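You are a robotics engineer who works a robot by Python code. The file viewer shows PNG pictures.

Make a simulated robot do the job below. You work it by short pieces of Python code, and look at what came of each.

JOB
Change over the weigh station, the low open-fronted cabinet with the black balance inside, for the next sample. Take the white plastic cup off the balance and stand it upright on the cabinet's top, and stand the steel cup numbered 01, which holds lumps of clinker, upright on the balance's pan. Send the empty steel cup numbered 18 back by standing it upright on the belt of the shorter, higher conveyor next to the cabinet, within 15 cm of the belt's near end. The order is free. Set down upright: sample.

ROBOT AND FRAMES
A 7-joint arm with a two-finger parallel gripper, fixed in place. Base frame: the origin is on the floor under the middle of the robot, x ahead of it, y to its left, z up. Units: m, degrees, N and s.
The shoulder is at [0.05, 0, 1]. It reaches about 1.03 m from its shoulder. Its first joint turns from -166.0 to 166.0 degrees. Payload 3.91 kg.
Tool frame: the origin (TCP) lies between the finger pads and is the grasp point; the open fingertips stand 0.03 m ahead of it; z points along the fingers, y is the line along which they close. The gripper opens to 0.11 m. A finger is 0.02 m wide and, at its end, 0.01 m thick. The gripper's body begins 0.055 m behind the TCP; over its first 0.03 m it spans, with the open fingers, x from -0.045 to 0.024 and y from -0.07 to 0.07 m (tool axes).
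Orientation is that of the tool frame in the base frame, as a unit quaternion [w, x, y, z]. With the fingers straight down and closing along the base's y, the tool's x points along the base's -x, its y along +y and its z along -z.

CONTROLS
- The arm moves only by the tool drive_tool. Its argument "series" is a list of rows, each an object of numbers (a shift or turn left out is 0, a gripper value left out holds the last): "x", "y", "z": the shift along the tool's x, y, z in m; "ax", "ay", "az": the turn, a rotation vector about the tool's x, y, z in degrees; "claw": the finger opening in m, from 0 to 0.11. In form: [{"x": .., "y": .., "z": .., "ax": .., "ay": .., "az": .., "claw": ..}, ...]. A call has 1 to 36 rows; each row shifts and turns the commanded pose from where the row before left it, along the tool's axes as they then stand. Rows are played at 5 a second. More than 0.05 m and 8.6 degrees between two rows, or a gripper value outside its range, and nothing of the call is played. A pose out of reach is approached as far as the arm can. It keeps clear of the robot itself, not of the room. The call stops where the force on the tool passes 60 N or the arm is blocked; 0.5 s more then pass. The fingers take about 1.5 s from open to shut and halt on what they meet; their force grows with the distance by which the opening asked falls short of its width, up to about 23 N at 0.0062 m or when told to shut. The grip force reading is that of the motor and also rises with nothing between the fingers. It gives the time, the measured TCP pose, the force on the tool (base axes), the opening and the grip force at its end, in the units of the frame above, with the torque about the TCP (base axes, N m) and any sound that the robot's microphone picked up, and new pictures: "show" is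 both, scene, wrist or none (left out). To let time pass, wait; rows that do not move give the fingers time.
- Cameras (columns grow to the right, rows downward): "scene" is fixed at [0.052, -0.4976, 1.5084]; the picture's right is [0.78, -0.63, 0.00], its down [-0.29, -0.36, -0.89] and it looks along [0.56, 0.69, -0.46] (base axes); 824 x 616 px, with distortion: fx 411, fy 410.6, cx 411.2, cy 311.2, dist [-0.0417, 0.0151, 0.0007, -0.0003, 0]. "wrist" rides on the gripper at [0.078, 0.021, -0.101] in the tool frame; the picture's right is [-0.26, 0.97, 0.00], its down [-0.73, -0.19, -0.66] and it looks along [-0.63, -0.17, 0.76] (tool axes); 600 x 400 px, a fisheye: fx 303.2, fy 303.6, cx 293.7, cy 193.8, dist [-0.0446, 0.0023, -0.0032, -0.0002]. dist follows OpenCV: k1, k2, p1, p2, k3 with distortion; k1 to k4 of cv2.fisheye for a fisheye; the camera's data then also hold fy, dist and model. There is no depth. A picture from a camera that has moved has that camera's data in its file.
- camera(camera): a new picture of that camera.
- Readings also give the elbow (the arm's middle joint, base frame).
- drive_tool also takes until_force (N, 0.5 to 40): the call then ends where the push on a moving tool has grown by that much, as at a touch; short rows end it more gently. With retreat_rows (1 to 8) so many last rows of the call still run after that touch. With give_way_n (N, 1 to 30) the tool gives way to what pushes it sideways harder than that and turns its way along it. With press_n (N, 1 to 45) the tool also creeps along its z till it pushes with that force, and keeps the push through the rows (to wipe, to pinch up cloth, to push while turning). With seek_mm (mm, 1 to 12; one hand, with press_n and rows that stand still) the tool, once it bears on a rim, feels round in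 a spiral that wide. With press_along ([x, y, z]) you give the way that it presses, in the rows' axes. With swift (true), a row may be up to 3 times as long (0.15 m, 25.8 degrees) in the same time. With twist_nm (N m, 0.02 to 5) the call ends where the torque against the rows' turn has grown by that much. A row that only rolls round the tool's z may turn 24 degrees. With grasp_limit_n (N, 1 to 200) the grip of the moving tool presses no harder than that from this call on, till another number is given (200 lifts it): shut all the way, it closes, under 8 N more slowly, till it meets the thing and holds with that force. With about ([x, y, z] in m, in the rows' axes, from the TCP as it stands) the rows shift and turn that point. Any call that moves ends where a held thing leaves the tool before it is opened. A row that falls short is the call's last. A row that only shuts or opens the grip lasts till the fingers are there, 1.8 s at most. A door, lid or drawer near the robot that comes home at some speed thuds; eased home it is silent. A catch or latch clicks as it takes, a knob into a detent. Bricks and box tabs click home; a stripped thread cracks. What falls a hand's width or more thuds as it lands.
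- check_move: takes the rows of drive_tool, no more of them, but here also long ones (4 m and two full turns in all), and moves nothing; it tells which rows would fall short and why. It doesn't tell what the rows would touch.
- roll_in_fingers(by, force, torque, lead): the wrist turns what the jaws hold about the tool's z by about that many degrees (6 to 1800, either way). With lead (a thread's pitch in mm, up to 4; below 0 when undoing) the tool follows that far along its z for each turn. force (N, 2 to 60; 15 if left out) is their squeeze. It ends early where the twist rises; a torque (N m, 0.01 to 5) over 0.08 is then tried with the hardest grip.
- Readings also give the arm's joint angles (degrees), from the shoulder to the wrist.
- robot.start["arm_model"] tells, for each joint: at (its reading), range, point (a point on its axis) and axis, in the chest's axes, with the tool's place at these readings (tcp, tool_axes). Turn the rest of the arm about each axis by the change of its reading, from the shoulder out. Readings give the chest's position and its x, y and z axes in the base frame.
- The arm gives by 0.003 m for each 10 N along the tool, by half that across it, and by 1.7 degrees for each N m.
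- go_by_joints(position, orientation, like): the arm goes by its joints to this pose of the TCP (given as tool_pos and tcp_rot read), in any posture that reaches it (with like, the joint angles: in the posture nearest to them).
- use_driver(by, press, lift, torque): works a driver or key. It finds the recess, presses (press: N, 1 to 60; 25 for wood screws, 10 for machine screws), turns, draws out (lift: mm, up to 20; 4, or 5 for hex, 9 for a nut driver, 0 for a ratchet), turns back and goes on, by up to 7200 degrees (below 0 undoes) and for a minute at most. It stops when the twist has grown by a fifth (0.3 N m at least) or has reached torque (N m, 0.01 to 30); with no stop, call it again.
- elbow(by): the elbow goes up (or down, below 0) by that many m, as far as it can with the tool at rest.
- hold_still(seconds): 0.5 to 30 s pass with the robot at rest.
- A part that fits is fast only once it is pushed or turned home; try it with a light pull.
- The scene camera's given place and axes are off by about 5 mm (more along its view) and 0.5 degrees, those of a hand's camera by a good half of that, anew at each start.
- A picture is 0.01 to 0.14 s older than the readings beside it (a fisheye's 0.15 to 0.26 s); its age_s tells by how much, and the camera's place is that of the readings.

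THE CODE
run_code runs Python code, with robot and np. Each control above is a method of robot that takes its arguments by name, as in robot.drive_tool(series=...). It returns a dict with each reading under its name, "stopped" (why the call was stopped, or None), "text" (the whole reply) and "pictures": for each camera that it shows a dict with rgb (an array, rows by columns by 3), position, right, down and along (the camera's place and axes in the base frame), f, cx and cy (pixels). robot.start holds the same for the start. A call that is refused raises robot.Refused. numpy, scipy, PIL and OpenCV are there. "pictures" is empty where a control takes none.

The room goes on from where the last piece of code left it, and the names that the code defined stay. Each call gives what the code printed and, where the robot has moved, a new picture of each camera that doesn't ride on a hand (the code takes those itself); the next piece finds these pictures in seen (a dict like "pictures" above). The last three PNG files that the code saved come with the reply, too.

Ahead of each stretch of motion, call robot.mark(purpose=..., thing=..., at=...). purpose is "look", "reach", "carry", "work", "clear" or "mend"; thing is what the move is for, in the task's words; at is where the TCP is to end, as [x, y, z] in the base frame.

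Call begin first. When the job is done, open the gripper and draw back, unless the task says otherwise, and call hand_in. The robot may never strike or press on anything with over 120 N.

Request:
begin()

```text
The code runs in /workdir/runs/start0.
clock: 0.0
tool_pos: [0.3333, 0.1572, 1.357]
tcp_rot: [0.001, 0.0, 1.0, 0.0]
contact_force: [0.1, 0.1, 0.6]
wrist_torque: [0.0, -0.06, 0.0]
opening: 0.11
grip_force: 0.1
joint angles: [-25.6, -12.3, 2.6, 87.1, 0.6, 105.2, 28.3]
elbow: [0.0002, -0.0221, 1.4155]
chest position: [-0.0001, 0.0007, 0.9997]
chest axes: [[1.0, -0.0002, 0.0], [0.0002, 1.0, 0.0], [0.0, 0.0, 1.0]]
at 0 s; pictures: scene
```

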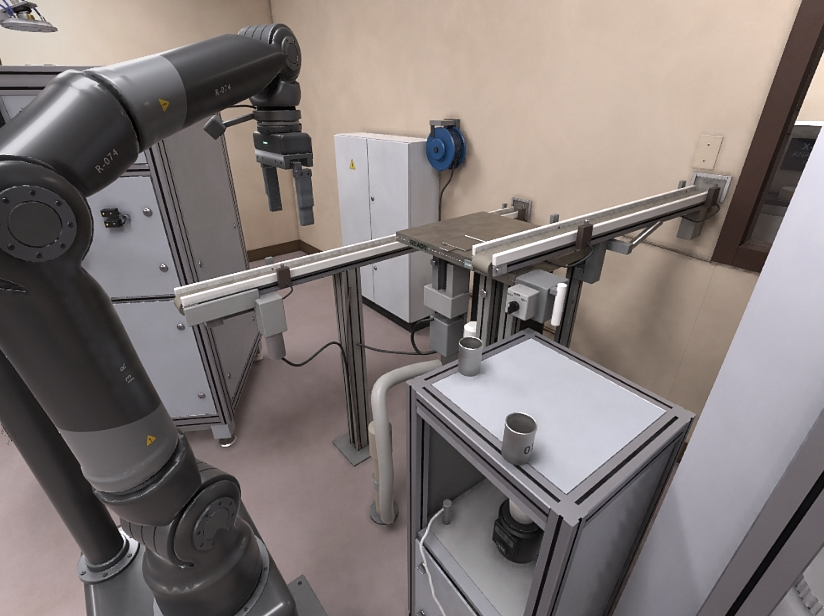

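```python
import json
s=robot.start
for k,v in s.items():
    if k!='pictures': print(k, v)
for k,p in s['pictures'].items():
    print(k,{a:b for a,b in p.items() if a!='rgb'})
from PIL import Image
r=robot.camera(camera='wrist')
print(r['text'])
p=r['pictures']['wrist']
print({a:b for a,b in p.items() if a!='rgb'})
Image.fromarray(p['rgb']).resize((1200,800),Image.LANCZOS).save('w0.png')
im=Image.fromarray(s['pictures']['scene']['rgb'])
im.crop((380,280,720,616)).resize((1360,1344),Image.LANCZOS).save('s0.png')
im.crop((380,150,760,380)).resize((1520,920),Image.LANCZOS).save('s1.png')
```

```text
stopped None
text clock: 0.0
tool_pos: [0.3333, 0.1572, 1.357]
tcp_rot: [0.001, 0.0, 1.0, 0.0]
contact_force: [0.1, 0.1, 0.6]
wrist_torque: [0.0, -0.06, 0.0]
opening: 0.11
grip_force: 0.1
joint angles: [-25.6, -12.3, 2.6, 87.1, 0.6, 105.2, 28.3]
elbow: [0.0002, -0.0221, 1.4155]
chest position: [-0.0001, 0.0007, 0.9997]
chest axes: [[1.0, -0.0002, 0.0], [0.0002, 1.0, 0.0], [0.0, 0.0, 1.0]]
clock 0.0
tool_pos [0.3333, 0.1572, 1.357]
tcp_rot [0.001, 0.0, 1.0, 0.0]
contact_force [0.1, 0.1, 0.6]
wrist_torque [0.0, -0.06, 0.0]
opening 0.11
grip_force 0.1
joint angles [-25.6, -12.3, 2.6, 87.1, 0.6, 105.2, 28.3]
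elbow [0.0002, -0.0221, 1.4155]
chest position [-0.0001, 0.0007, 0.9997]
chest axes [[1.0, -0.0002, 0.0], [0.0002, 1.0, 0.0], [0.0, 0.0, 1.0]]
arm_model {'at': [-25.58, -12.31, 2.63, 87.09, 0.58, 105.21, 28.31], 'range': [[-164.0, 164.0], [-84.0, 118.0], [-147.0, 147.0], [2.0, 147.0], [-164.0, 164.0], [-115.0, 115.0], [-172.0, 172.0]], 'point': [[0.05, 0.0, -0.1798], [0.05, 0.0, 0.0002], [0.0257, -0.0116, 0.1233], [0.0033, -0.0204, 0.419], [0.1027, 0.0336, 0.4908], [0.3338, 0.158, 0.5622], [0.3338, 0.158, 0.4922]], 'axis': [[0.0, 0.0, -1.0], [-0.4318, 0.902, 0.0], [-0.1923, -0.0921, 0.977], [-0.4717, 0.8817, -0.0098], [0.8496, 0.4575, 0.2623], [-0.4741, 0.8805, 0.0], [-0.0001, 0.0, -1.0]], 'slides': [False, False, False, False, False, False, False], 'tcp': [0.3338, 0.158, 0.3572], 'tool_axes': [[-1.0, 0.0001, 0.0001], [0.0001, 1.0, 0.0], [-0.0001, 0.0, -1.0]]}
scene {'position': array([ 0.052 , -0.4976,  1.5084]), 'right': array([ 0.7753, -0.6316,  0.    ]), 'down': array([-0.2897, -0.3556, -0.8886]), 'along': array([ 0.5612,  0.689 , -0.4587]), 'f': 411.0, 'cx': 411.2, 'cy': 311.2, 'fy': 410.6, 'dist': array([-0.0417,  0.0151,  0.0007, -0.0003,  0.    ]), 'model': 'radial', 'age_s': 0.084}
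wrist {'position': array([0.2542, 0.179 , 1.458 ]), 'right': array([ 2.570e-01,  9.664e-01, -4.000e-04]), 'down': array([ 0.7294, -0.1938,  0.656 ]), 'along': array([ 0.634 , -0.1689, -0.7547]), 'f': 303.2, 'cx': 293.7, 'cy': 193.8, 'fy': 303.6, 'dist': array([-0.0446,  0.0023, -0.0032, -0.0002]), 'model': 'fisheye', 'age_s': 0.192}
taken
{'position': array([0.2542, 0.179 , 1.458 ]), 'right': array([ 2.570e-01,  9.664e-01, -4.000e-04]), 'down': array([ 0.7294, -0.1938,  0.656 ]), 'along': array([ 0.634 , -0.1689, -0.7547]), 'f': 303.2, 'cx': 293.7, 'cy': 193.8, 'fy': 303.6, 'dist': array([-0.0446,  0.0023, -0.0032, -0.0002]), 'model': 'fisheye', 'age_s': 0.192}
at 0 s; pictures: w0.png, s0.png, s1.png
```

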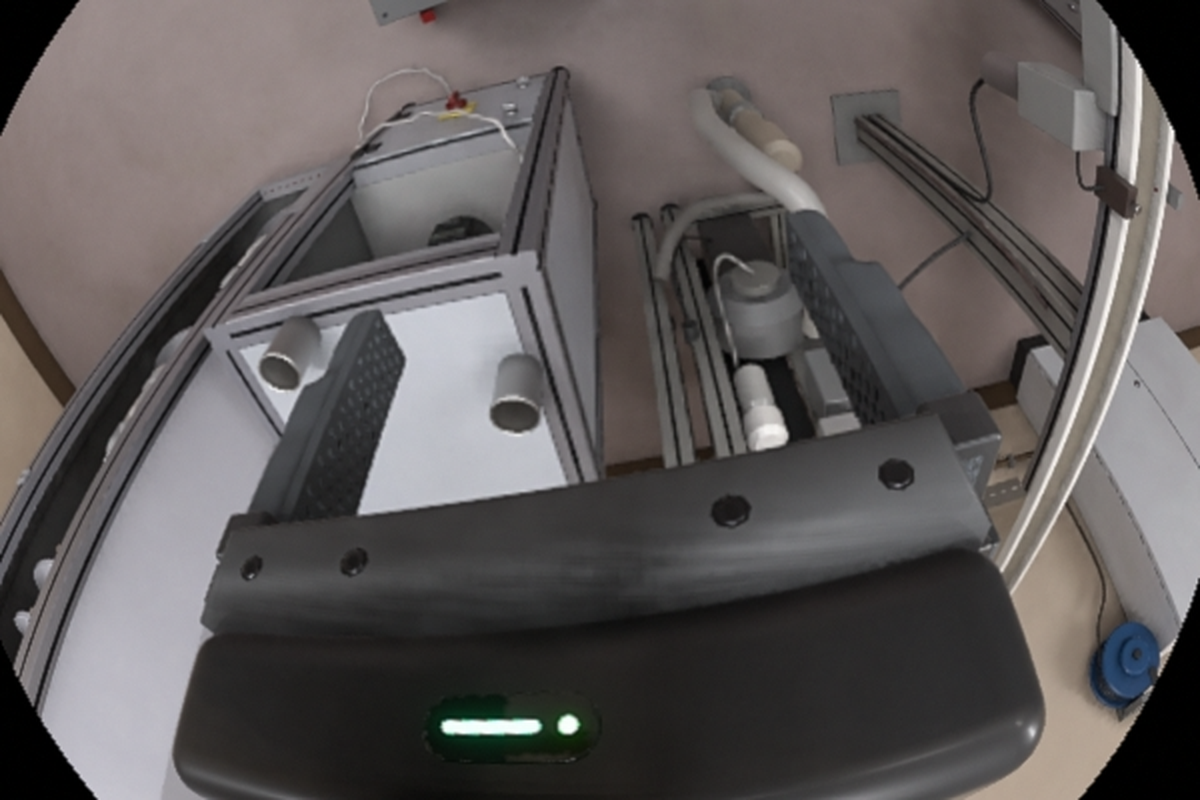

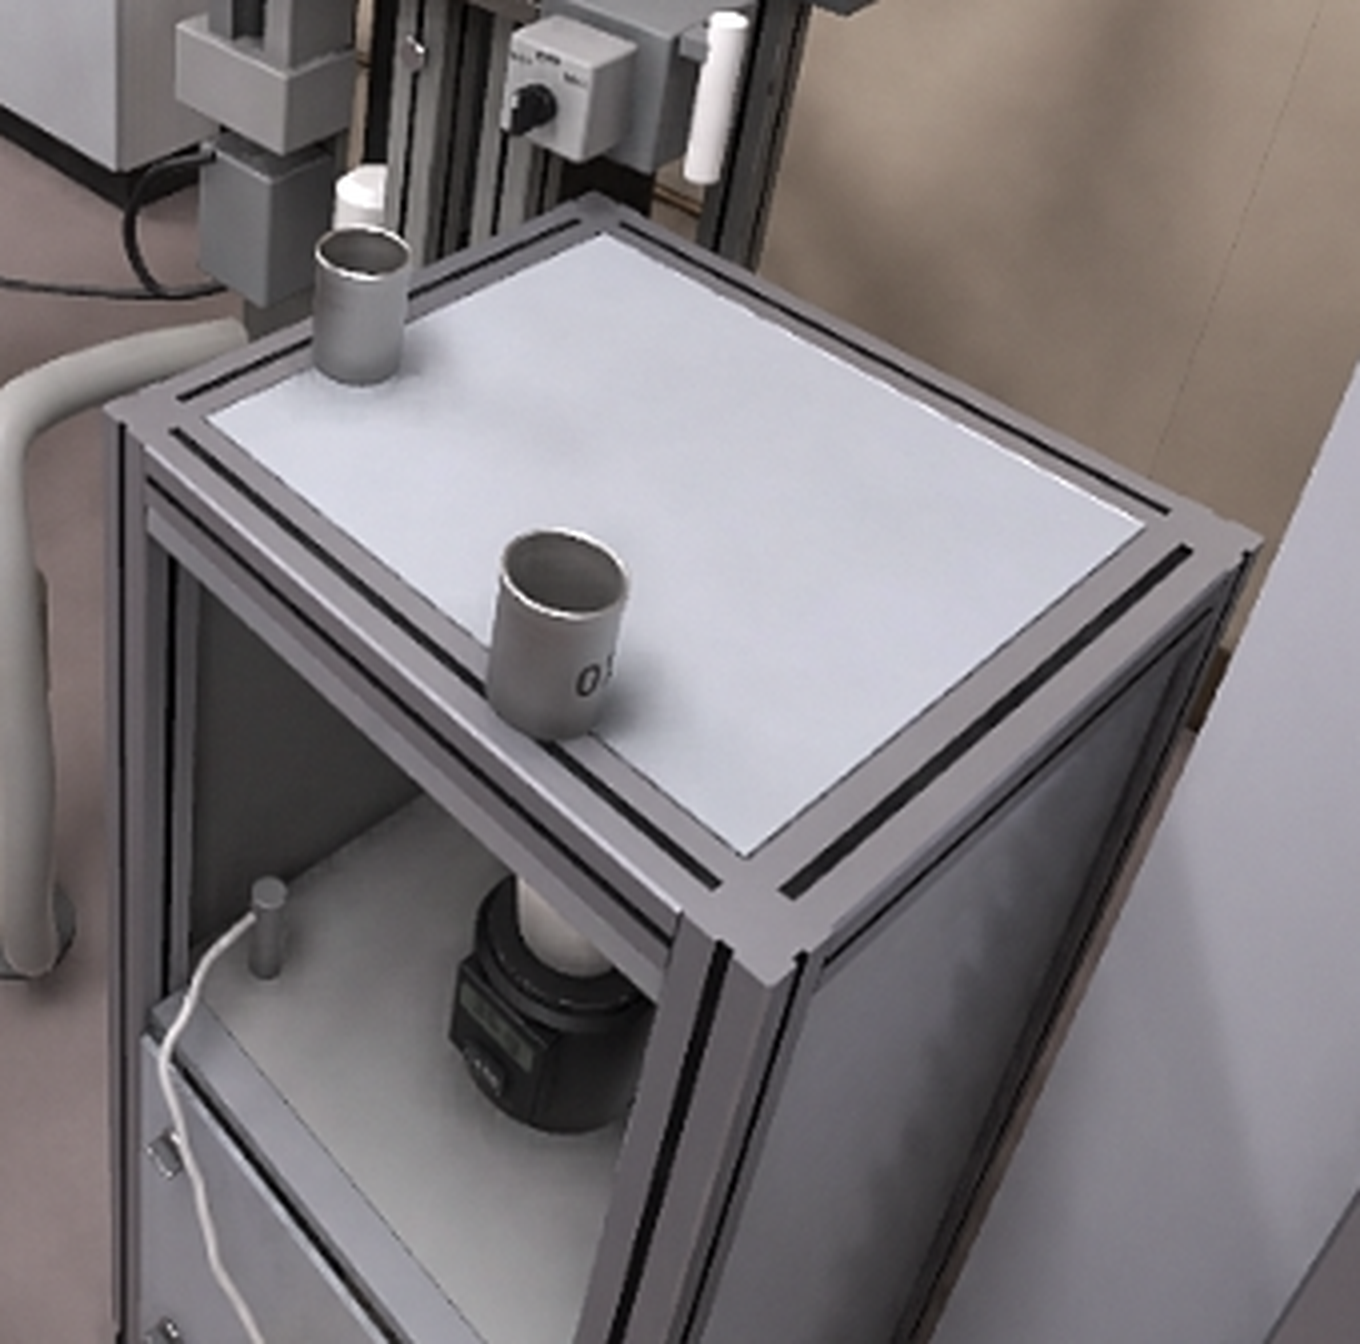

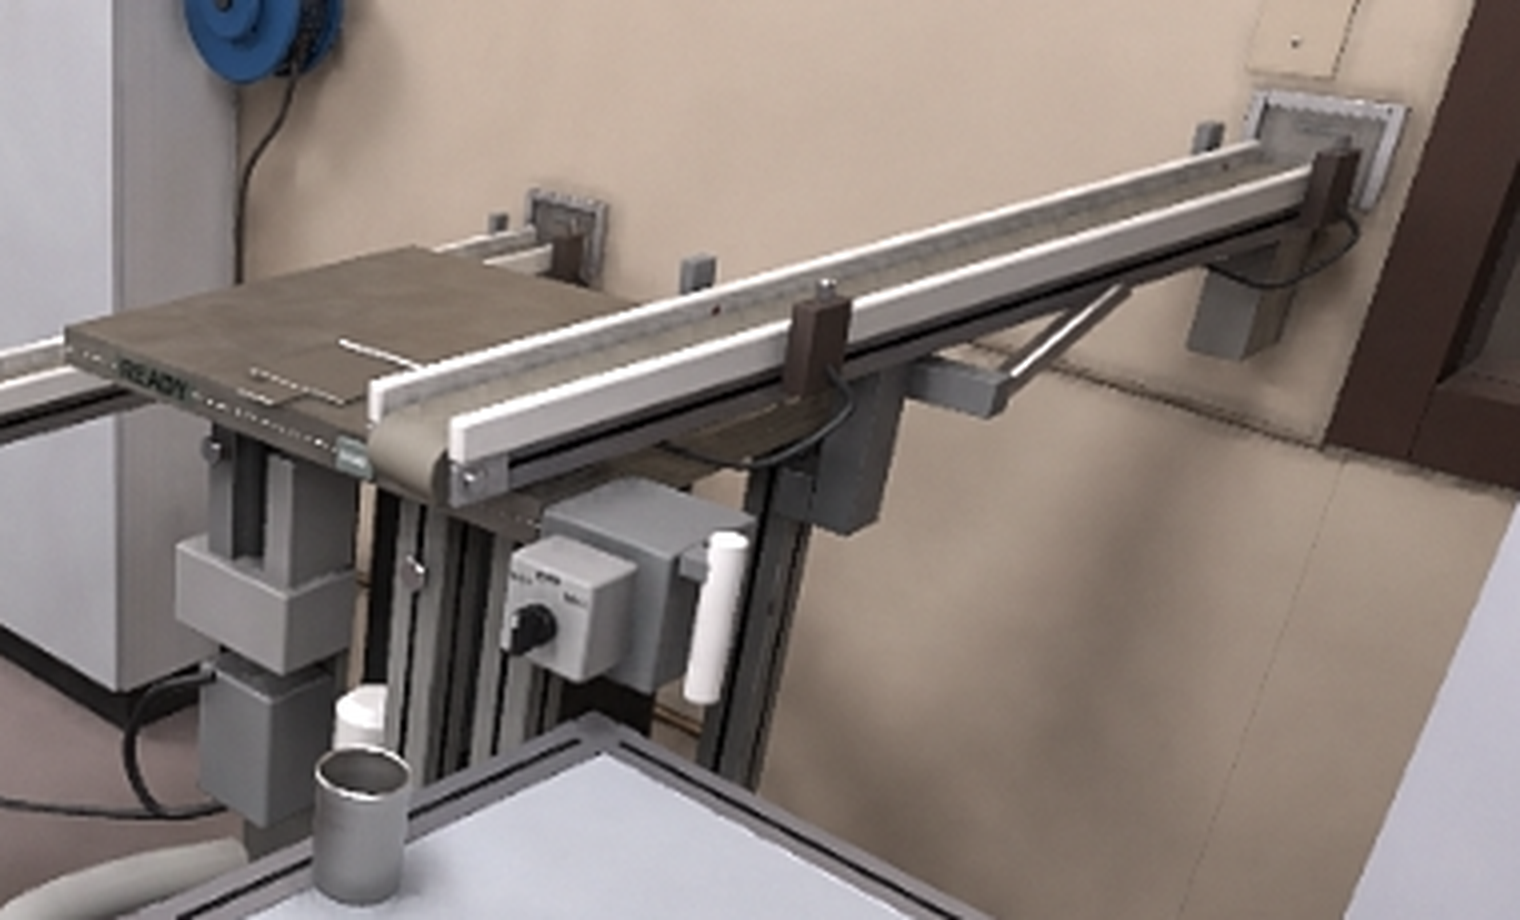

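```python
import cv2
from scipy.spatial.transform import Rotation as Rot
from PIL import ImageDraw
np.set_printoptions(precision=4,suppress=True)
S0=s['pictures']['scene']; W0=p
def Kof(c): return np.array([[c['f'],0,c['cx']],[0,c['fy'],c['cy']],[0,0,1.]])
def Rof(c): return np.array([c['right'],c['down'],c['along']],float).T
def ray(c,uv):
    pt=np.array(uv,float).reshape(1,1,2)
    if c['model']=='fisheye':
        x=(uv[0]-c['cx'])/c['f']; y=(uv[1]-c['cy'])/c['fy']; td=np.hypot(x,y); k=c['dist']; t=td
        for i in range(30):
            t=td/(1+k[0]*t**2+k[1]*t**4+k[2]*t**6+k[3]*t**8)
        d=np.array([np.sin(t)*x/max(td,1e-9),np.sin(t)*y/max(td,1e-9),np.cos(t)])
    else:
        n=cv2.undistortPoints(pt,Kof(c),np.array(c['dist'],float))[0,0]
        d=np.array([n[0],n[1],1.]); d/=np.linalg.norm(d)
    d=Rof(c)@d
    return np.array(c['position'],float), d/np.linalg.norm(d)
def proj(c,P):
    P=np.atleast_2d(np.array(P,float)); q=(P-c['position'])@Rof(c)
    k=c['dist']
    if c['model']=='fisheye':
        rr=np.hypot(q[:,0],q[:,1]); t=np.arctan2(rr,q[:,2])
        td=t*(1+k[0]*t**2+k[1]*t**4+k[2]*t**6+k[3]*t**8)
        return np.c_[c['cx']+c['f']*td*q[:,0]/rr, c['cy']+c['fy']*td*q[:,1]/rr]
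    o,_=cv2.projectPoints(q.reshape(-1,1,3),np.zeros(3),np.zeros(3),Kof(c),np.array(k,float))
    return o.reshape(-1,2)
def tri(*obs):
    A=np.zeros((3,3));b=np.zeros(3);rs=[]
    for c,uv in obs:
        o,d=ray(c,uv); M=np.eye(3)-np.outer(d,d); A+=M;b+=M@o; rs.append((o,M))
    P=np.linalg.solve(A,b)
    return P,[round(float(np.linalg.norm(M@(P-o))),4) for o,M in rs]
def onz(c,uv,z):
    o,d=ray(c,uv); return o+d*(z-o[2])/d[2]
def onplane(c,uv,ax,v):
    o,d=ray(c,uv); return o+d*(v-o[ax])/d[ax]
def crop(c,box,sc,name,pts=None,grid=10,gamma=1.0,lines=None):
    a=c['rgb']
    if gamma!=1: a=(255*(a/255.)**gamma).astype(np.uint8)
    im=Image.fromarray(a).crop(box).resize(((box[2]-box[0])*sc,(box[3]-box[1])*sc),Image.BICUBIC)
    d=ImageDraw.Draw(im)
    T=lambda u,v:((u+0.5-box[0])*sc,(v+0.5-box[1])*sc)
    if grid:
        for u in range((box[0]//grid+1)*grid,box[2],grid):
            x=T(u,0)[0]; d.line([x,0,x,8],fill=(255,255,0)); d.text((x+2,8),str(u),fill=(255,255,0))
            for v in range((box[1]//grid+1)*grid,box[3],grid):
                y=T(0,v)[1]; d.rectangle([x-0.5,y-0.5,x+0.5,y+0.5],fill=(0,255,255))
        for v in range((box[1]//grid+1)*grid,box[3],grid):
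            y=T(0,v)[1]; d.line([0,y,8,y],fill=(255,255,0)); d.text((10,y-5),str(v),fill=(255,255,0))
    if pts is not None:
        for u,v in proj(c,pts):
            x,y=T(u,v); d.ellipse([x-1.5,y-1.5,x+1.5,y+1.5],fill=(255,0,0))
    if lines is not None:
        for L in lines:
            d.line([T(u,v) for u,v in proj(c,L)],fill=(255,0,0),width=1)
    im.save(name)
crop(W0,(90,20,310,260),6,'w0.png')
crop(S0,(400,320,580,540),7,'s0.png')
crop(S0,(400,460,580,616),8,'s1.png',gamma=0.6)
```

```text
at 0 s; pictures: w0.png, s0.png, s1.png
```

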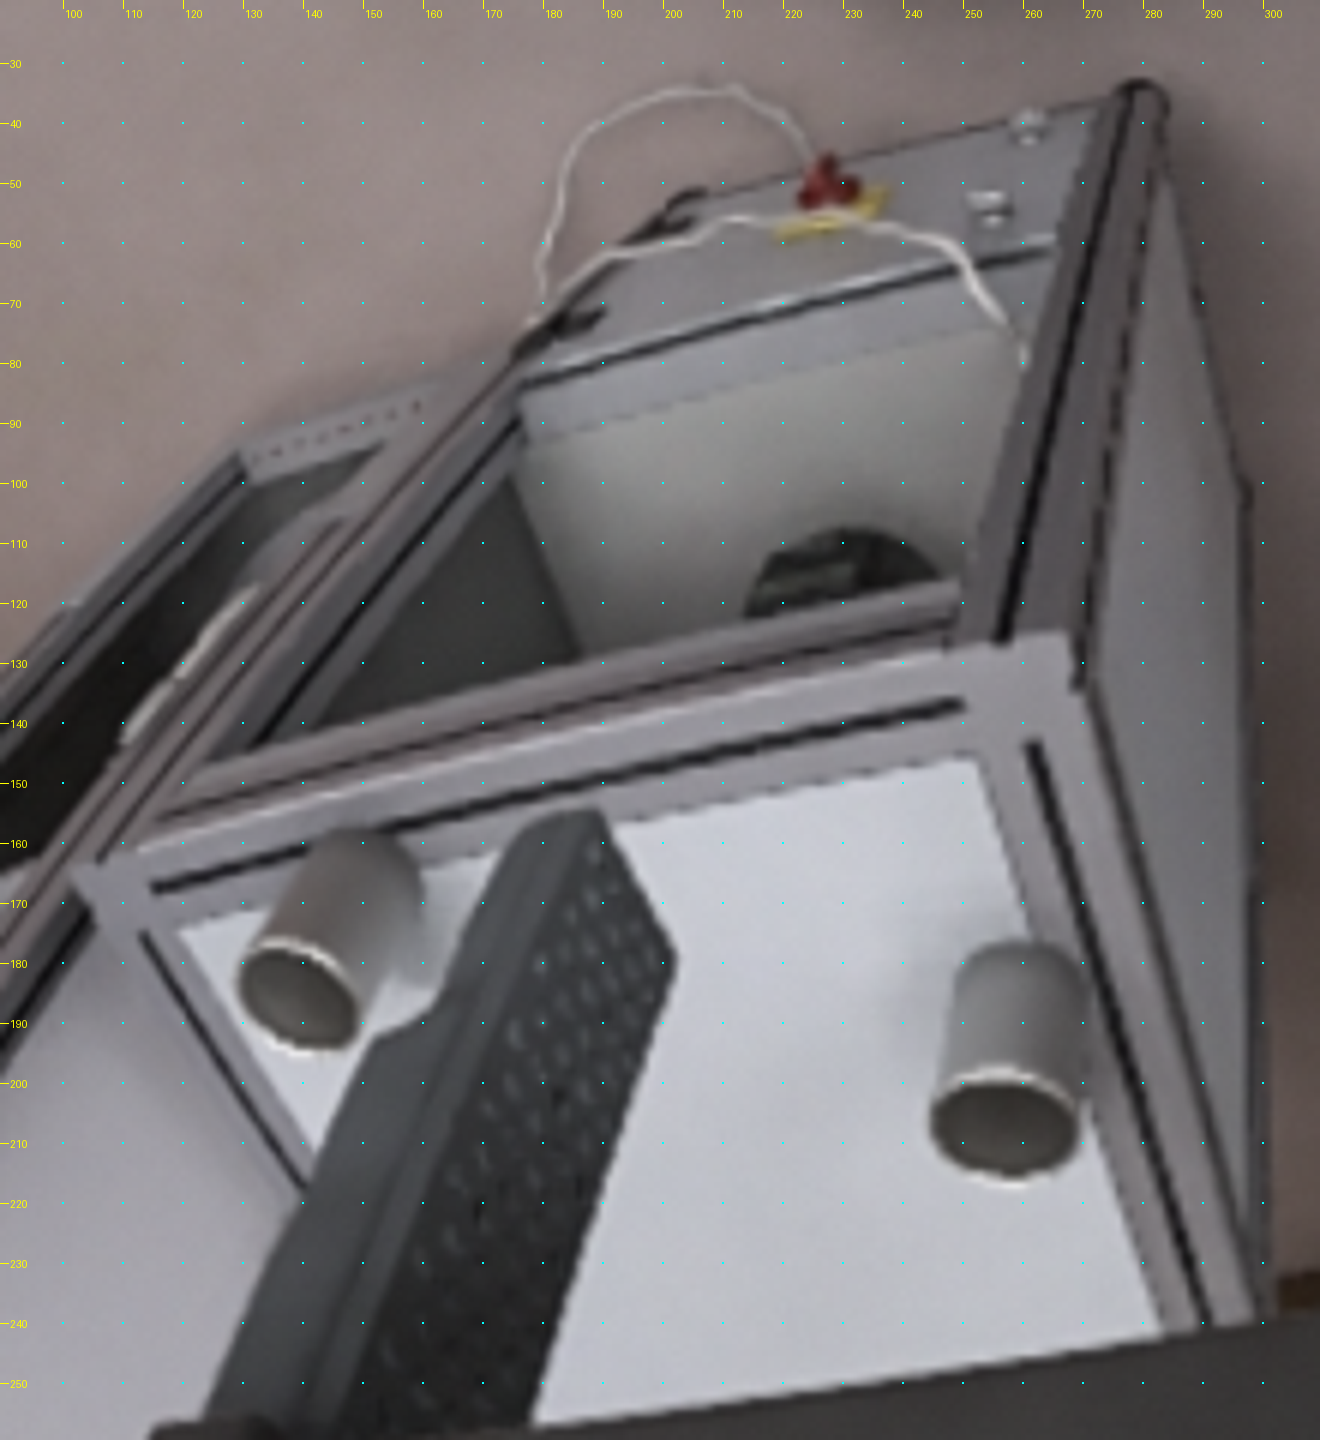

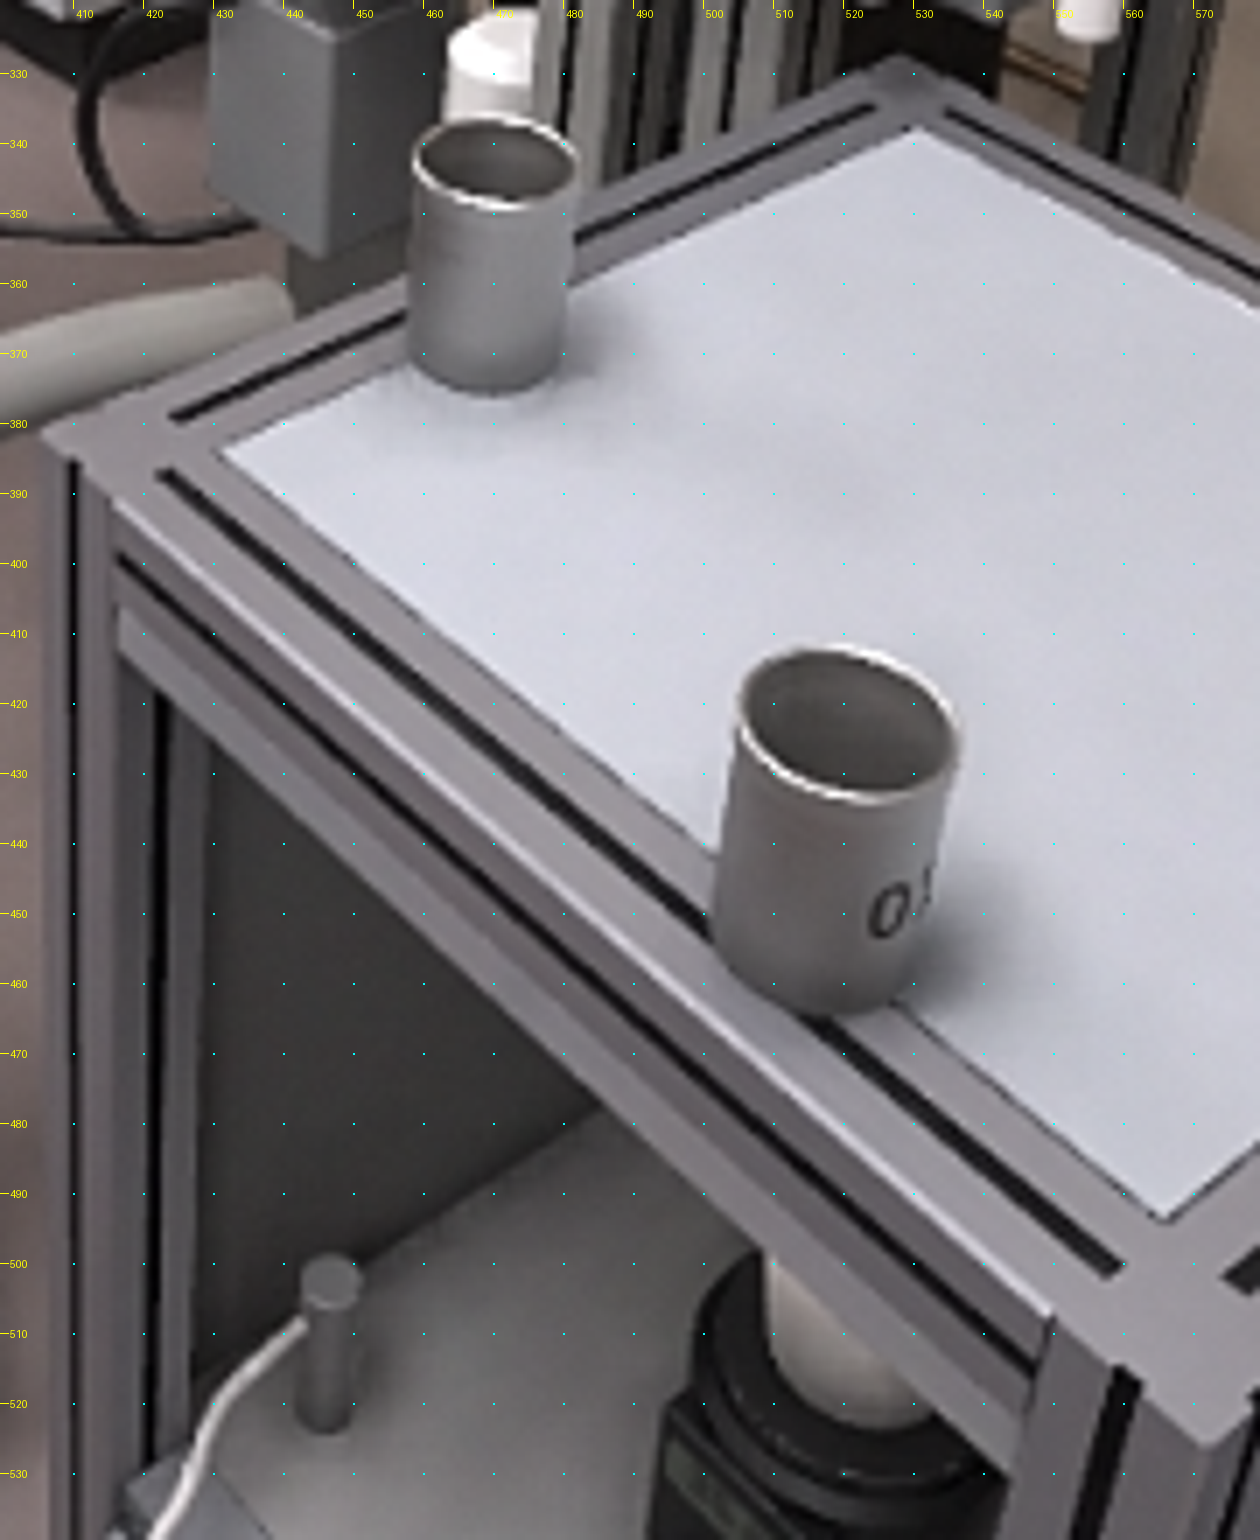

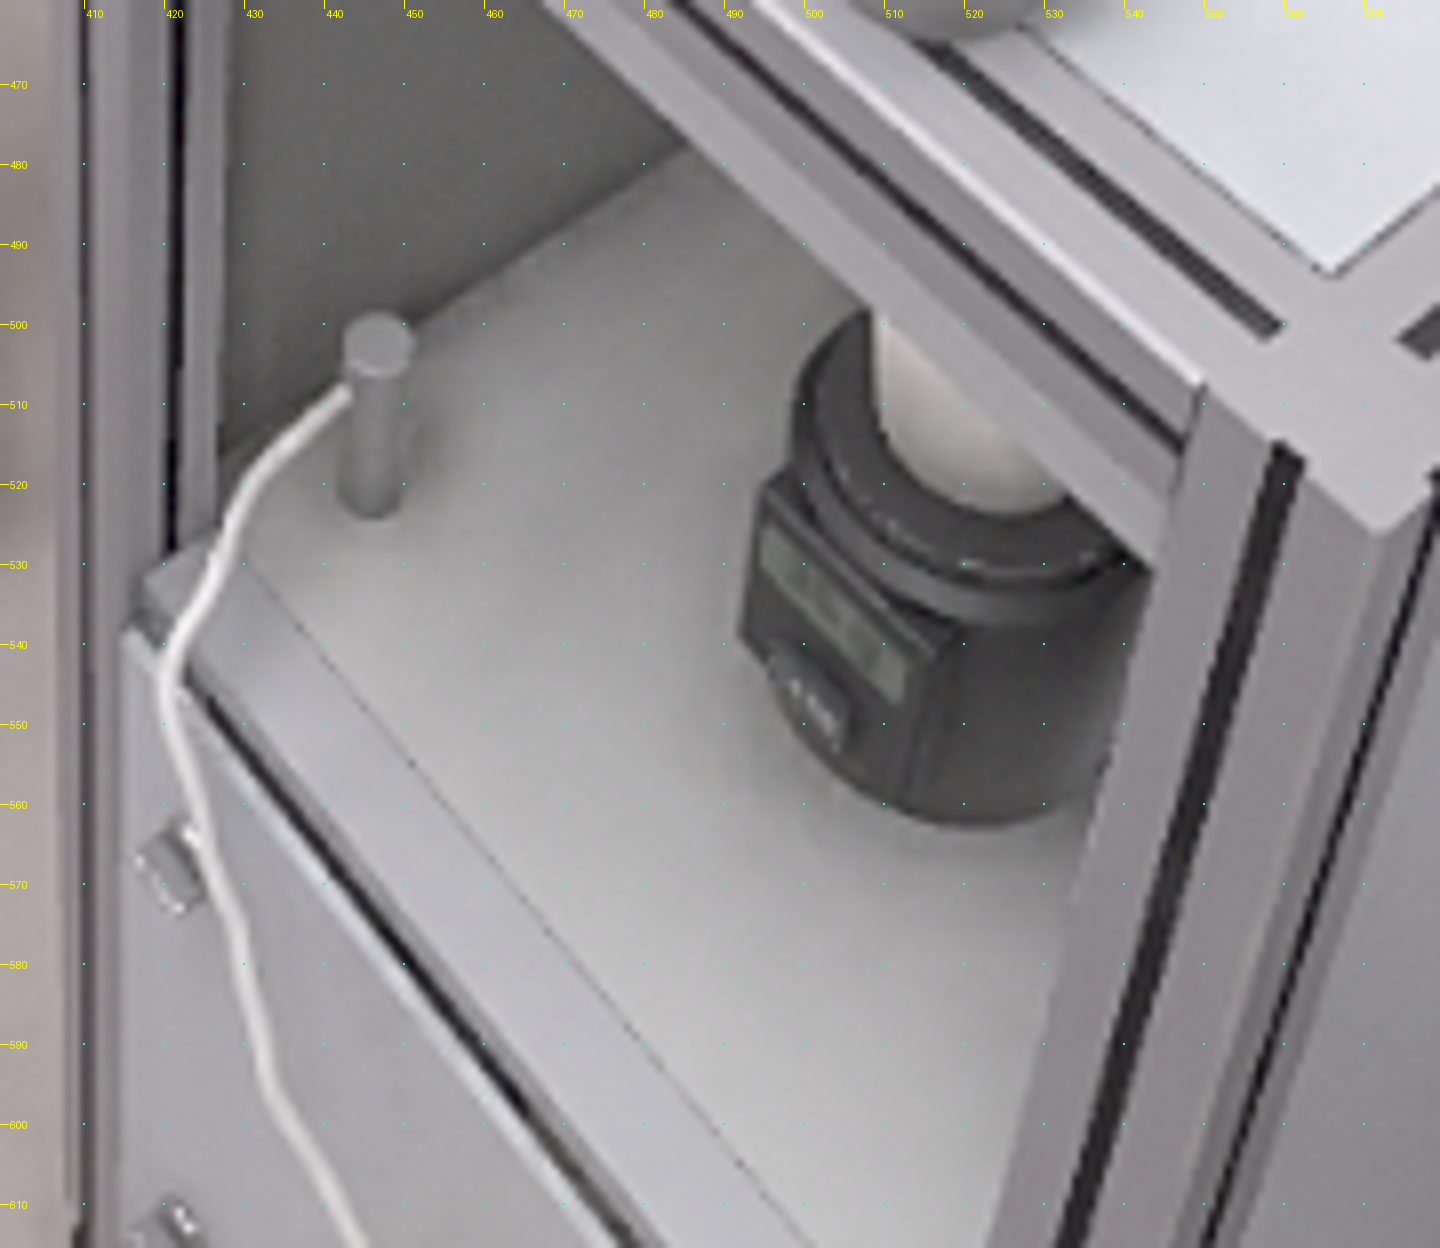

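```python
pairs={
'panel FL':((431,384.3),(252,146)),
'panel FR':((565.6,493.5),(119,174.5)),
'outer FL':((405.5,381.5),(267.5,124.5)),
'outer FR':((571.5,526),(101,165)),
'slot front L':((422,387),(250,137)),
'slot front R':((559,501.5),(114.7,167.7)),
'slot left F':((424,379),(262,143)),
'slot right F':((575,503),(113,175)),
'cupA rim':((470,342.6),(257,206.7)),
'cup01 rim':((520.3,423),(139.3,185.3)),
'lock1':((421,568),(254.5,54)),
'lock2':((421,614),(261,41)),
'shelf edge L':((428.5,528),(262,72)),
}
for k,(a,b) in pairs.items():
    print(k,*tri((S0,a),(W0,b)))
```

```text
panel FL [0.5295 0.0231 0.9682] [0.001, 0.001]
panel FR [ 0.5099 -0.314   0.9632] [0.0027, 0.0027]
outer FL [0.4937 0.0657 0.9677] [0.0012, 0.0012]
outer FR [ 0.4696 -0.3505  0.9615] [0.002, 0.002]
slot front L [0.508  0.0268 0.9699] [0.0004, 0.0004]
slot front R [ 0.4901 -0.3152  0.9618] [0.003, 0.003]
slot left F [0.5276 0.0442 0.9705] [0.0014, 0.0014]
slot right F [ 0.506  -0.3329  0.963 ] [0.0027, 0.0027]
cupA rim [0.6235 0.0078 1.0404] [0.0039, 0.0039]
cup01 rim [ 0.5129 -0.2123  1.034 ] [0.0034, 0.0034]
lock1 [ 0.4736 -0.02    0.4201] [0.0006, 0.0006]
lock2 [ 0.475  -0.0208  0.1901] [0.002, 0.002]
shelf edge L [0.5184 0.0035 0.5195] [0.0, 0.0]
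at 0 s; pictures: none, as the robot has not moved
```

```python
zt=0.965
for k,uv in {'panel FL':(431,384.3),'panel FR':(565.6,493.5),'panel BL':(530.8,338),'panel BR':(666,410.5),'oFL':(405.5,381.5),'oFR':(571.5,526),'oBL':(528,327.5),'oBR':(695.5,414.5),'cupA base front':(469,375.7),'cup01 base front':(516,464.5)}.items():
    print(k,onz(S0,uv,zt))
def onpl(c,uv,p0,n):
    o,d=ray(c,uv); return o+d*((np.array(p0)-o)@n)/(d@n)
FL=np.array([0.4937,0.0657,0.965]); FR=np.array([0.4696,-0.3505,0.965])
v=(FL-FR)/np.linalg.norm(FL-FR); u=np.array([v[1],-v[0],0]); print(u,v)
for k,uv in {'beam bottom L':(416.5,412.5),'beam top L':(415.5,391),'beam bottom R':(543.5,531),'beam top R':(549.5,508),'shelf front L':(417,533)}.items():
    print(k,onpl(S0,uv,FL,u))
for k,uv in {'beam bottom L':(249,116),'shelf front R':(176.5,85),'shelf front L':(264,62)}.items():
    print(k,onpl(W0,uv,FL,u))
for z in (0.52,0.55):
  for k,uv in {'bal bottom front':(521,563),'post base':(445.5,522),'bal L':(492,540)}.items(): print(z,k,onz(S0,uv,z))
  print(onz(W0,(231,107.5),z))
crop(S0,(440,200,620,330),8,'s0.png')
crop(S0,(600,150,760,270),8,'s1.png')
crop(W0,(300,20,600,320),5,'w0.png',grid=20)
```

```text
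panel FL [0.5337 0.0265 0.965 ]
panel FR [ 0.5119 -0.3146  0.965 ]
panel BL [0.8602 0.0083 0.965 ]
panel BR [ 0.8378 -0.334   0.965 ]
oFL [0.4974 0.0688 0.965 ]
oFR [ 0.4694 -0.3515  0.965 ]
oBL [0.8998 0.0465 0.965 ]
oBR [ 0.8706 -0.3767  0.965 ]
cupA base front [ 0.6193 -0.0036  0.965 ]
cup01 base front [ 0.4985 -0.2283  0.965 ]
[ 0.9983 -0.0578  0.    ] [0.0578 0.9983 0.    ]
beam bottom L [0.4913 0.0237 0.912 ]
beam top L [0.4915 0.0278 0.9672]
beam bottom R [ 0.4718 -0.3124  0.9075]
beam top R [ 0.4718 -0.313   0.9631]
shelf front L [0.4909 0.0172 0.5088]
beam bottom L [0.4912 0.0226 0.9098]
shelf front R [ 0.4722 -0.3054  0.4908]
shelf front L [0.4909 0.0173 0.5045]
0.52 bal bottom front [ 0.6296 -0.2082  0.52  ]
0.52 post base [ 0.5644 -0.0122  0.52  ]
0.52 bal L [ 0.6207 -0.1241  0.52  ]
[ 0.6101 -0.1377  0.52  ]
0.55 bal bottom front [ 0.6121 -0.217   0.55  ]
0.55 post base [ 0.5488 -0.0269  0.55  ]
0.55 bal L [ 0.6034 -0.1354  0.55  ]
[ 0.5987 -0.1275  0.55  ]
at 0 s; pictures: s0.png, s1.png, w0.png
```

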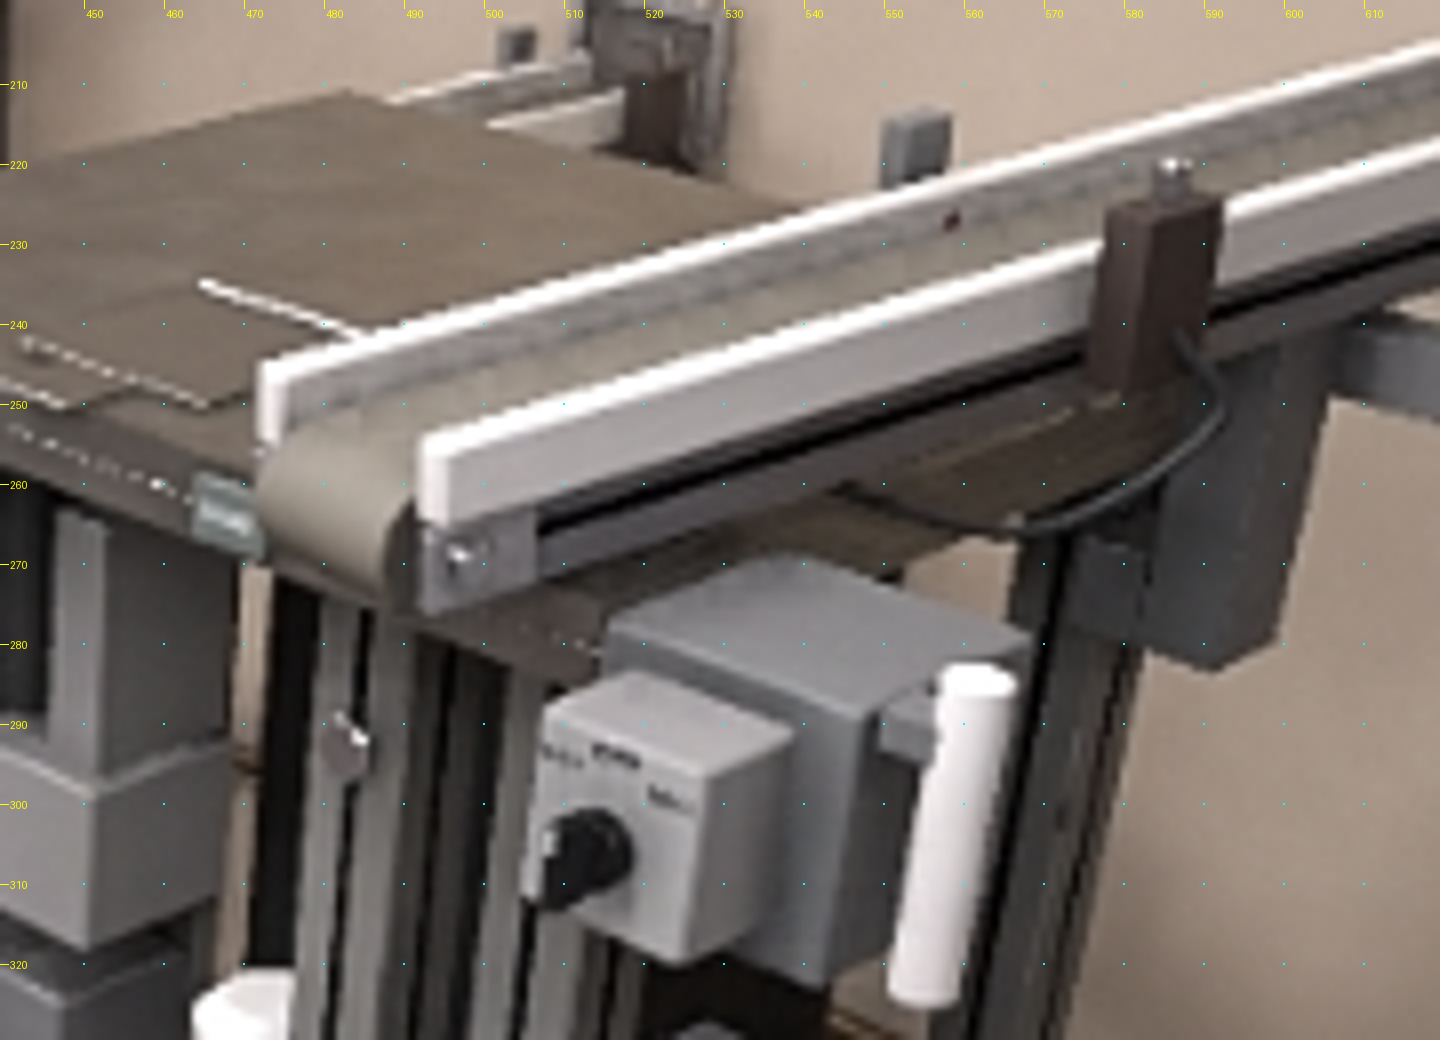

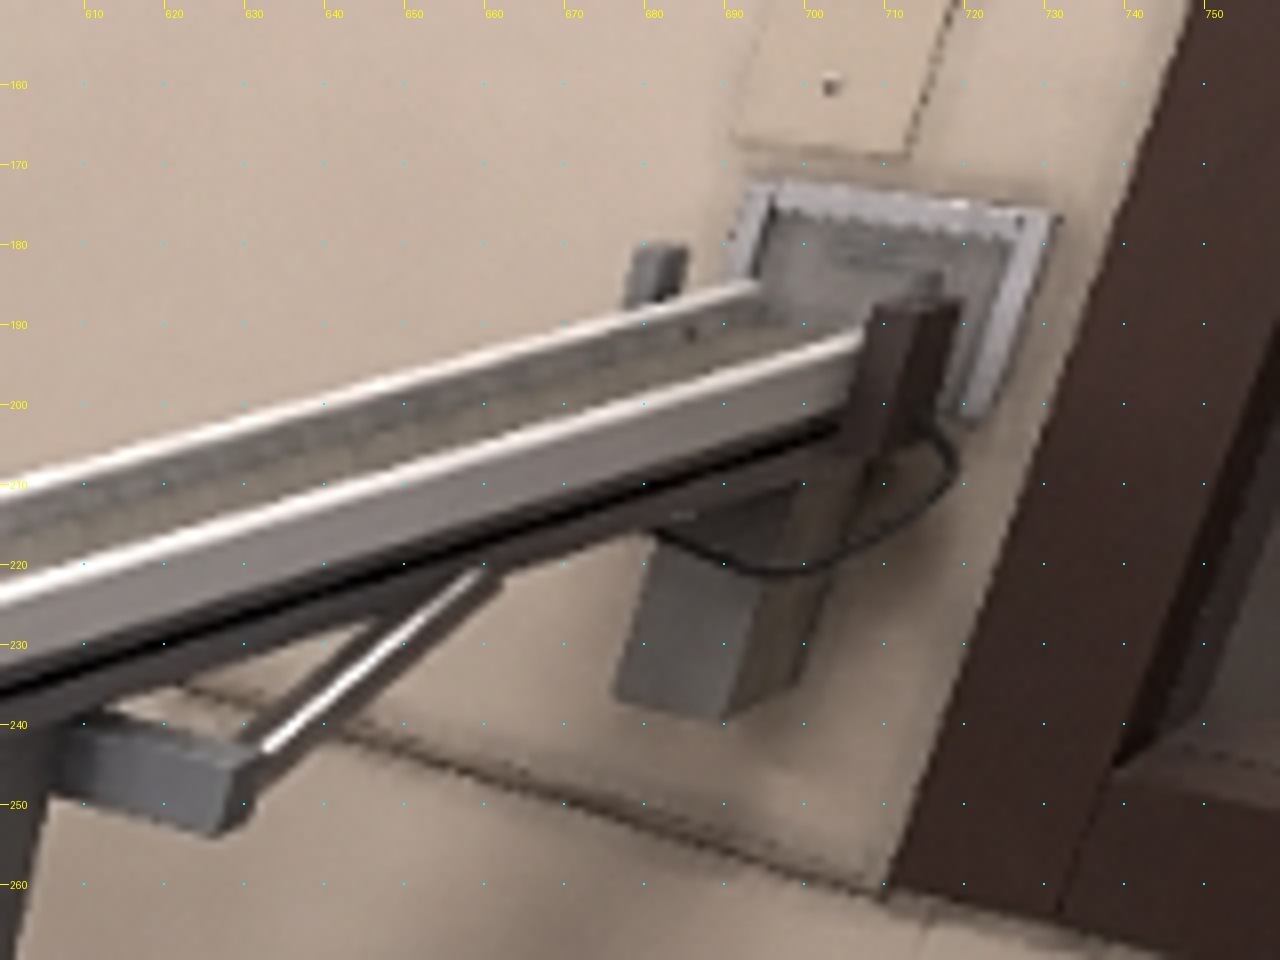

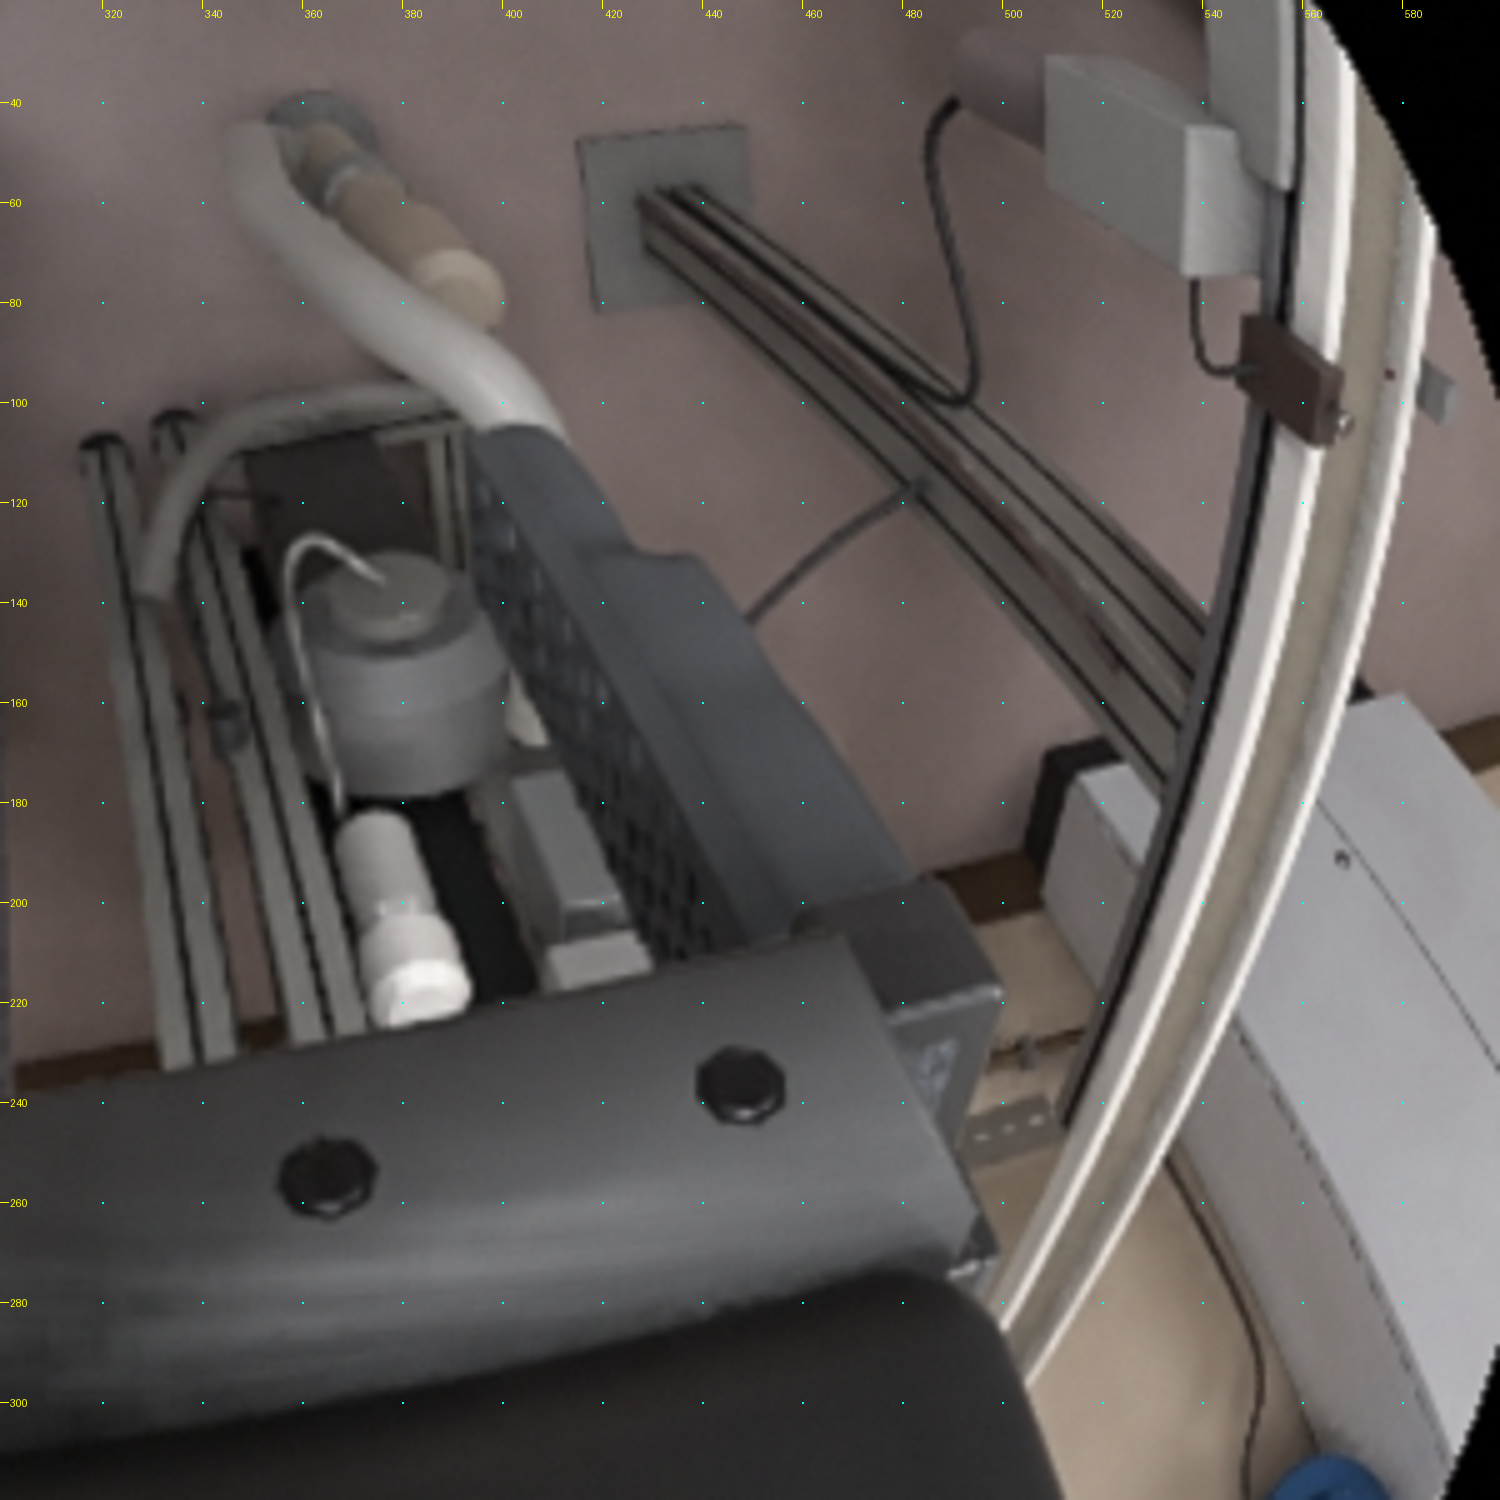

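```python
for uv in [(303,232),(355,223),(485,194),(570,170)]: print('wall base',onz(W0,uv,0))
for uv in [(299,251),(330,265)]: print('wall base S',onz(S0,uv,0))
print('long conv sensor',tri((S0,(283.5,265)),(W0,(568.5,104.5))))
print('foot',tri((S0,(333,440)),(W0,(449,44.5))))
for z in (1.1,1.15,1.2,1.25):
    print(z,[onz(S0,uv,z) for uv in [(473,245.5),(493.5,254.5),(694,185.3),(707,192)]])
am=s['arm_model']
AT=np.array(am['at']); PT=np.array(am['point']); AX=np.array(am['axis']); AX/=np.linalg.norm(AX,axis=1)[:,None]
RNG=np.array(am['range'])
CH=np.array([-0.0001,0.0007,0.9997])
def fk(q,allp=False):
    T=np.eye(4); pts=[];axs=[]
    for i in range(7):
        pts.append((T@np.r_[PT[i],1])[:3]+CH); axs.append(T[:3,:3]@AX[i])
        R=Rot.from_rotvec(AX[i]*np.radians(q[i]-AT[i])).as_matrix()
        M=np.eye(4);M[:3,:3]=R;M[:3,3]=PT[i]-R@PT[i]; T=T@M
    P=(T@np.r_[am['tcp'],1])[:3]+CH; R=T[:3,:3]@np.array(am['tool_axes']).T
    return (P,R,np.array(pts),np.array(axs)) if allp else (P,R)
print(fk(AT,True))
print(fk(np.zeros(7),True))
crop(S0,(180,0,340,240),6,'s0.png')
```

```text
wall base [ 1.8482 -0.1762  0.    ]
wall base [1.8558 0.2028 0.    ]
wall base [1.8523 1.2505 0.    ]
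wall base [1.8387 2.297  0.    ]
wall base S [1.8528 3.7098 0.    ]
wall base S [1.9051 3.0966 0.    ]
long conv sensor (array([0.5084, 0.6993, 1.0458]), [0.0015, 0.0015])
foot (array([0.6759, 0.8623, 0.0689]), [0.0029, 0.0029])
1.1 [array([0.9879, 0.3431, 1.1   ]), array([0.9732, 0.2464, 1.1   ]), array([2.7636, 0.3108, 1.1   ]), array([2.6047, 0.1946, 1.1   ])]
1.15 [array([0.8733, 0.2402, 1.15  ]), array([0.8604, 0.1553, 1.15  ]), array([2.4316, 0.2118, 1.15  ]), array([2.2922, 0.1099, 1.15  ])]
1.2 [array([0.7588, 0.1373, 1.2   ]), array([0.7476, 0.0642, 1.2   ]), array([2.0996, 0.1129, 1.2   ]), array([1.9797, 0.0251, 1.2   ])]
1.25 [array([0.6442, 0.0343, 1.25  ]), array([ 0.6348, -0.0269,  1.25  ]), array([1.7676, 0.0139, 1.25  ]), array([ 1.6671, -0.0596,  1.25  ])]
(array([0.3337, 0.1587, 1.3569]), array([[-1.    ,  0.0001, -0.0001],
       [ 0.0001,  1.    ,  0.    ],
       [ 0.0001,  0.    , -1.    ]]), array([[ 0.0499,  0.0007,  0.8199],
       [ 0.0499,  0.0007,  0.9999],
       [ 0.0256, -0.0109,  1.123 ],
       [ 0.0032, -0.0197,  1.4187],
       [ 0.1026,  0.0343,  1.4905],
       [ 0.3337,  0.1587,  1.5619],
       [ 0.3337,  0.1587,  1.4919]]), array([[ 0.    ,  0.    , -1.    ],
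       [-0.4318,  0.902 ,  0.    ],
       [-0.1923, -0.0921,  0.977 ],
       [-0.4717,  0.8817, -0.0098],
       [ 0.8496,  0.4575,  0.2623],
       [-0.4741,  0.8805,  0.    ],
       [-0.0001,  0.    , -1.    ]]))
(array([0.0498, 0.0007, 2.0249]), array([[ 1.    ,  0.0001,  0.    ],
       [-0.0001,  1.    ,  0.0001],
       [-0.    , -0.0001,  1.    ]]), array([[0.0499, 0.0007, 0.8199],
       [0.0499, 0.0007, 0.9999],
       [0.0498, 0.0007, 1.1259],
       [0.0895, 0.0006, 1.4199],
       [0.0499, 0.0007, 1.5479],
       [0.0498, 0.0007, 1.8199],
       [0.0498, 0.0007, 1.8899]]), array([[ 0.    ,  0.    , -1.    ],
       [-0.    ,  1.    ,  0.    ],
       [-0.    , -0.    ,  1.    ],
       [ 0.0001,  1.    , -0.    ],
       [-0.    ,  0.0001,  1.    ],
       [ 0.    ,  1.    , -0.    ],
       [ 0.    ,  0.0001,  1.    ]]))
at 0 s; pictures: s0.png
```

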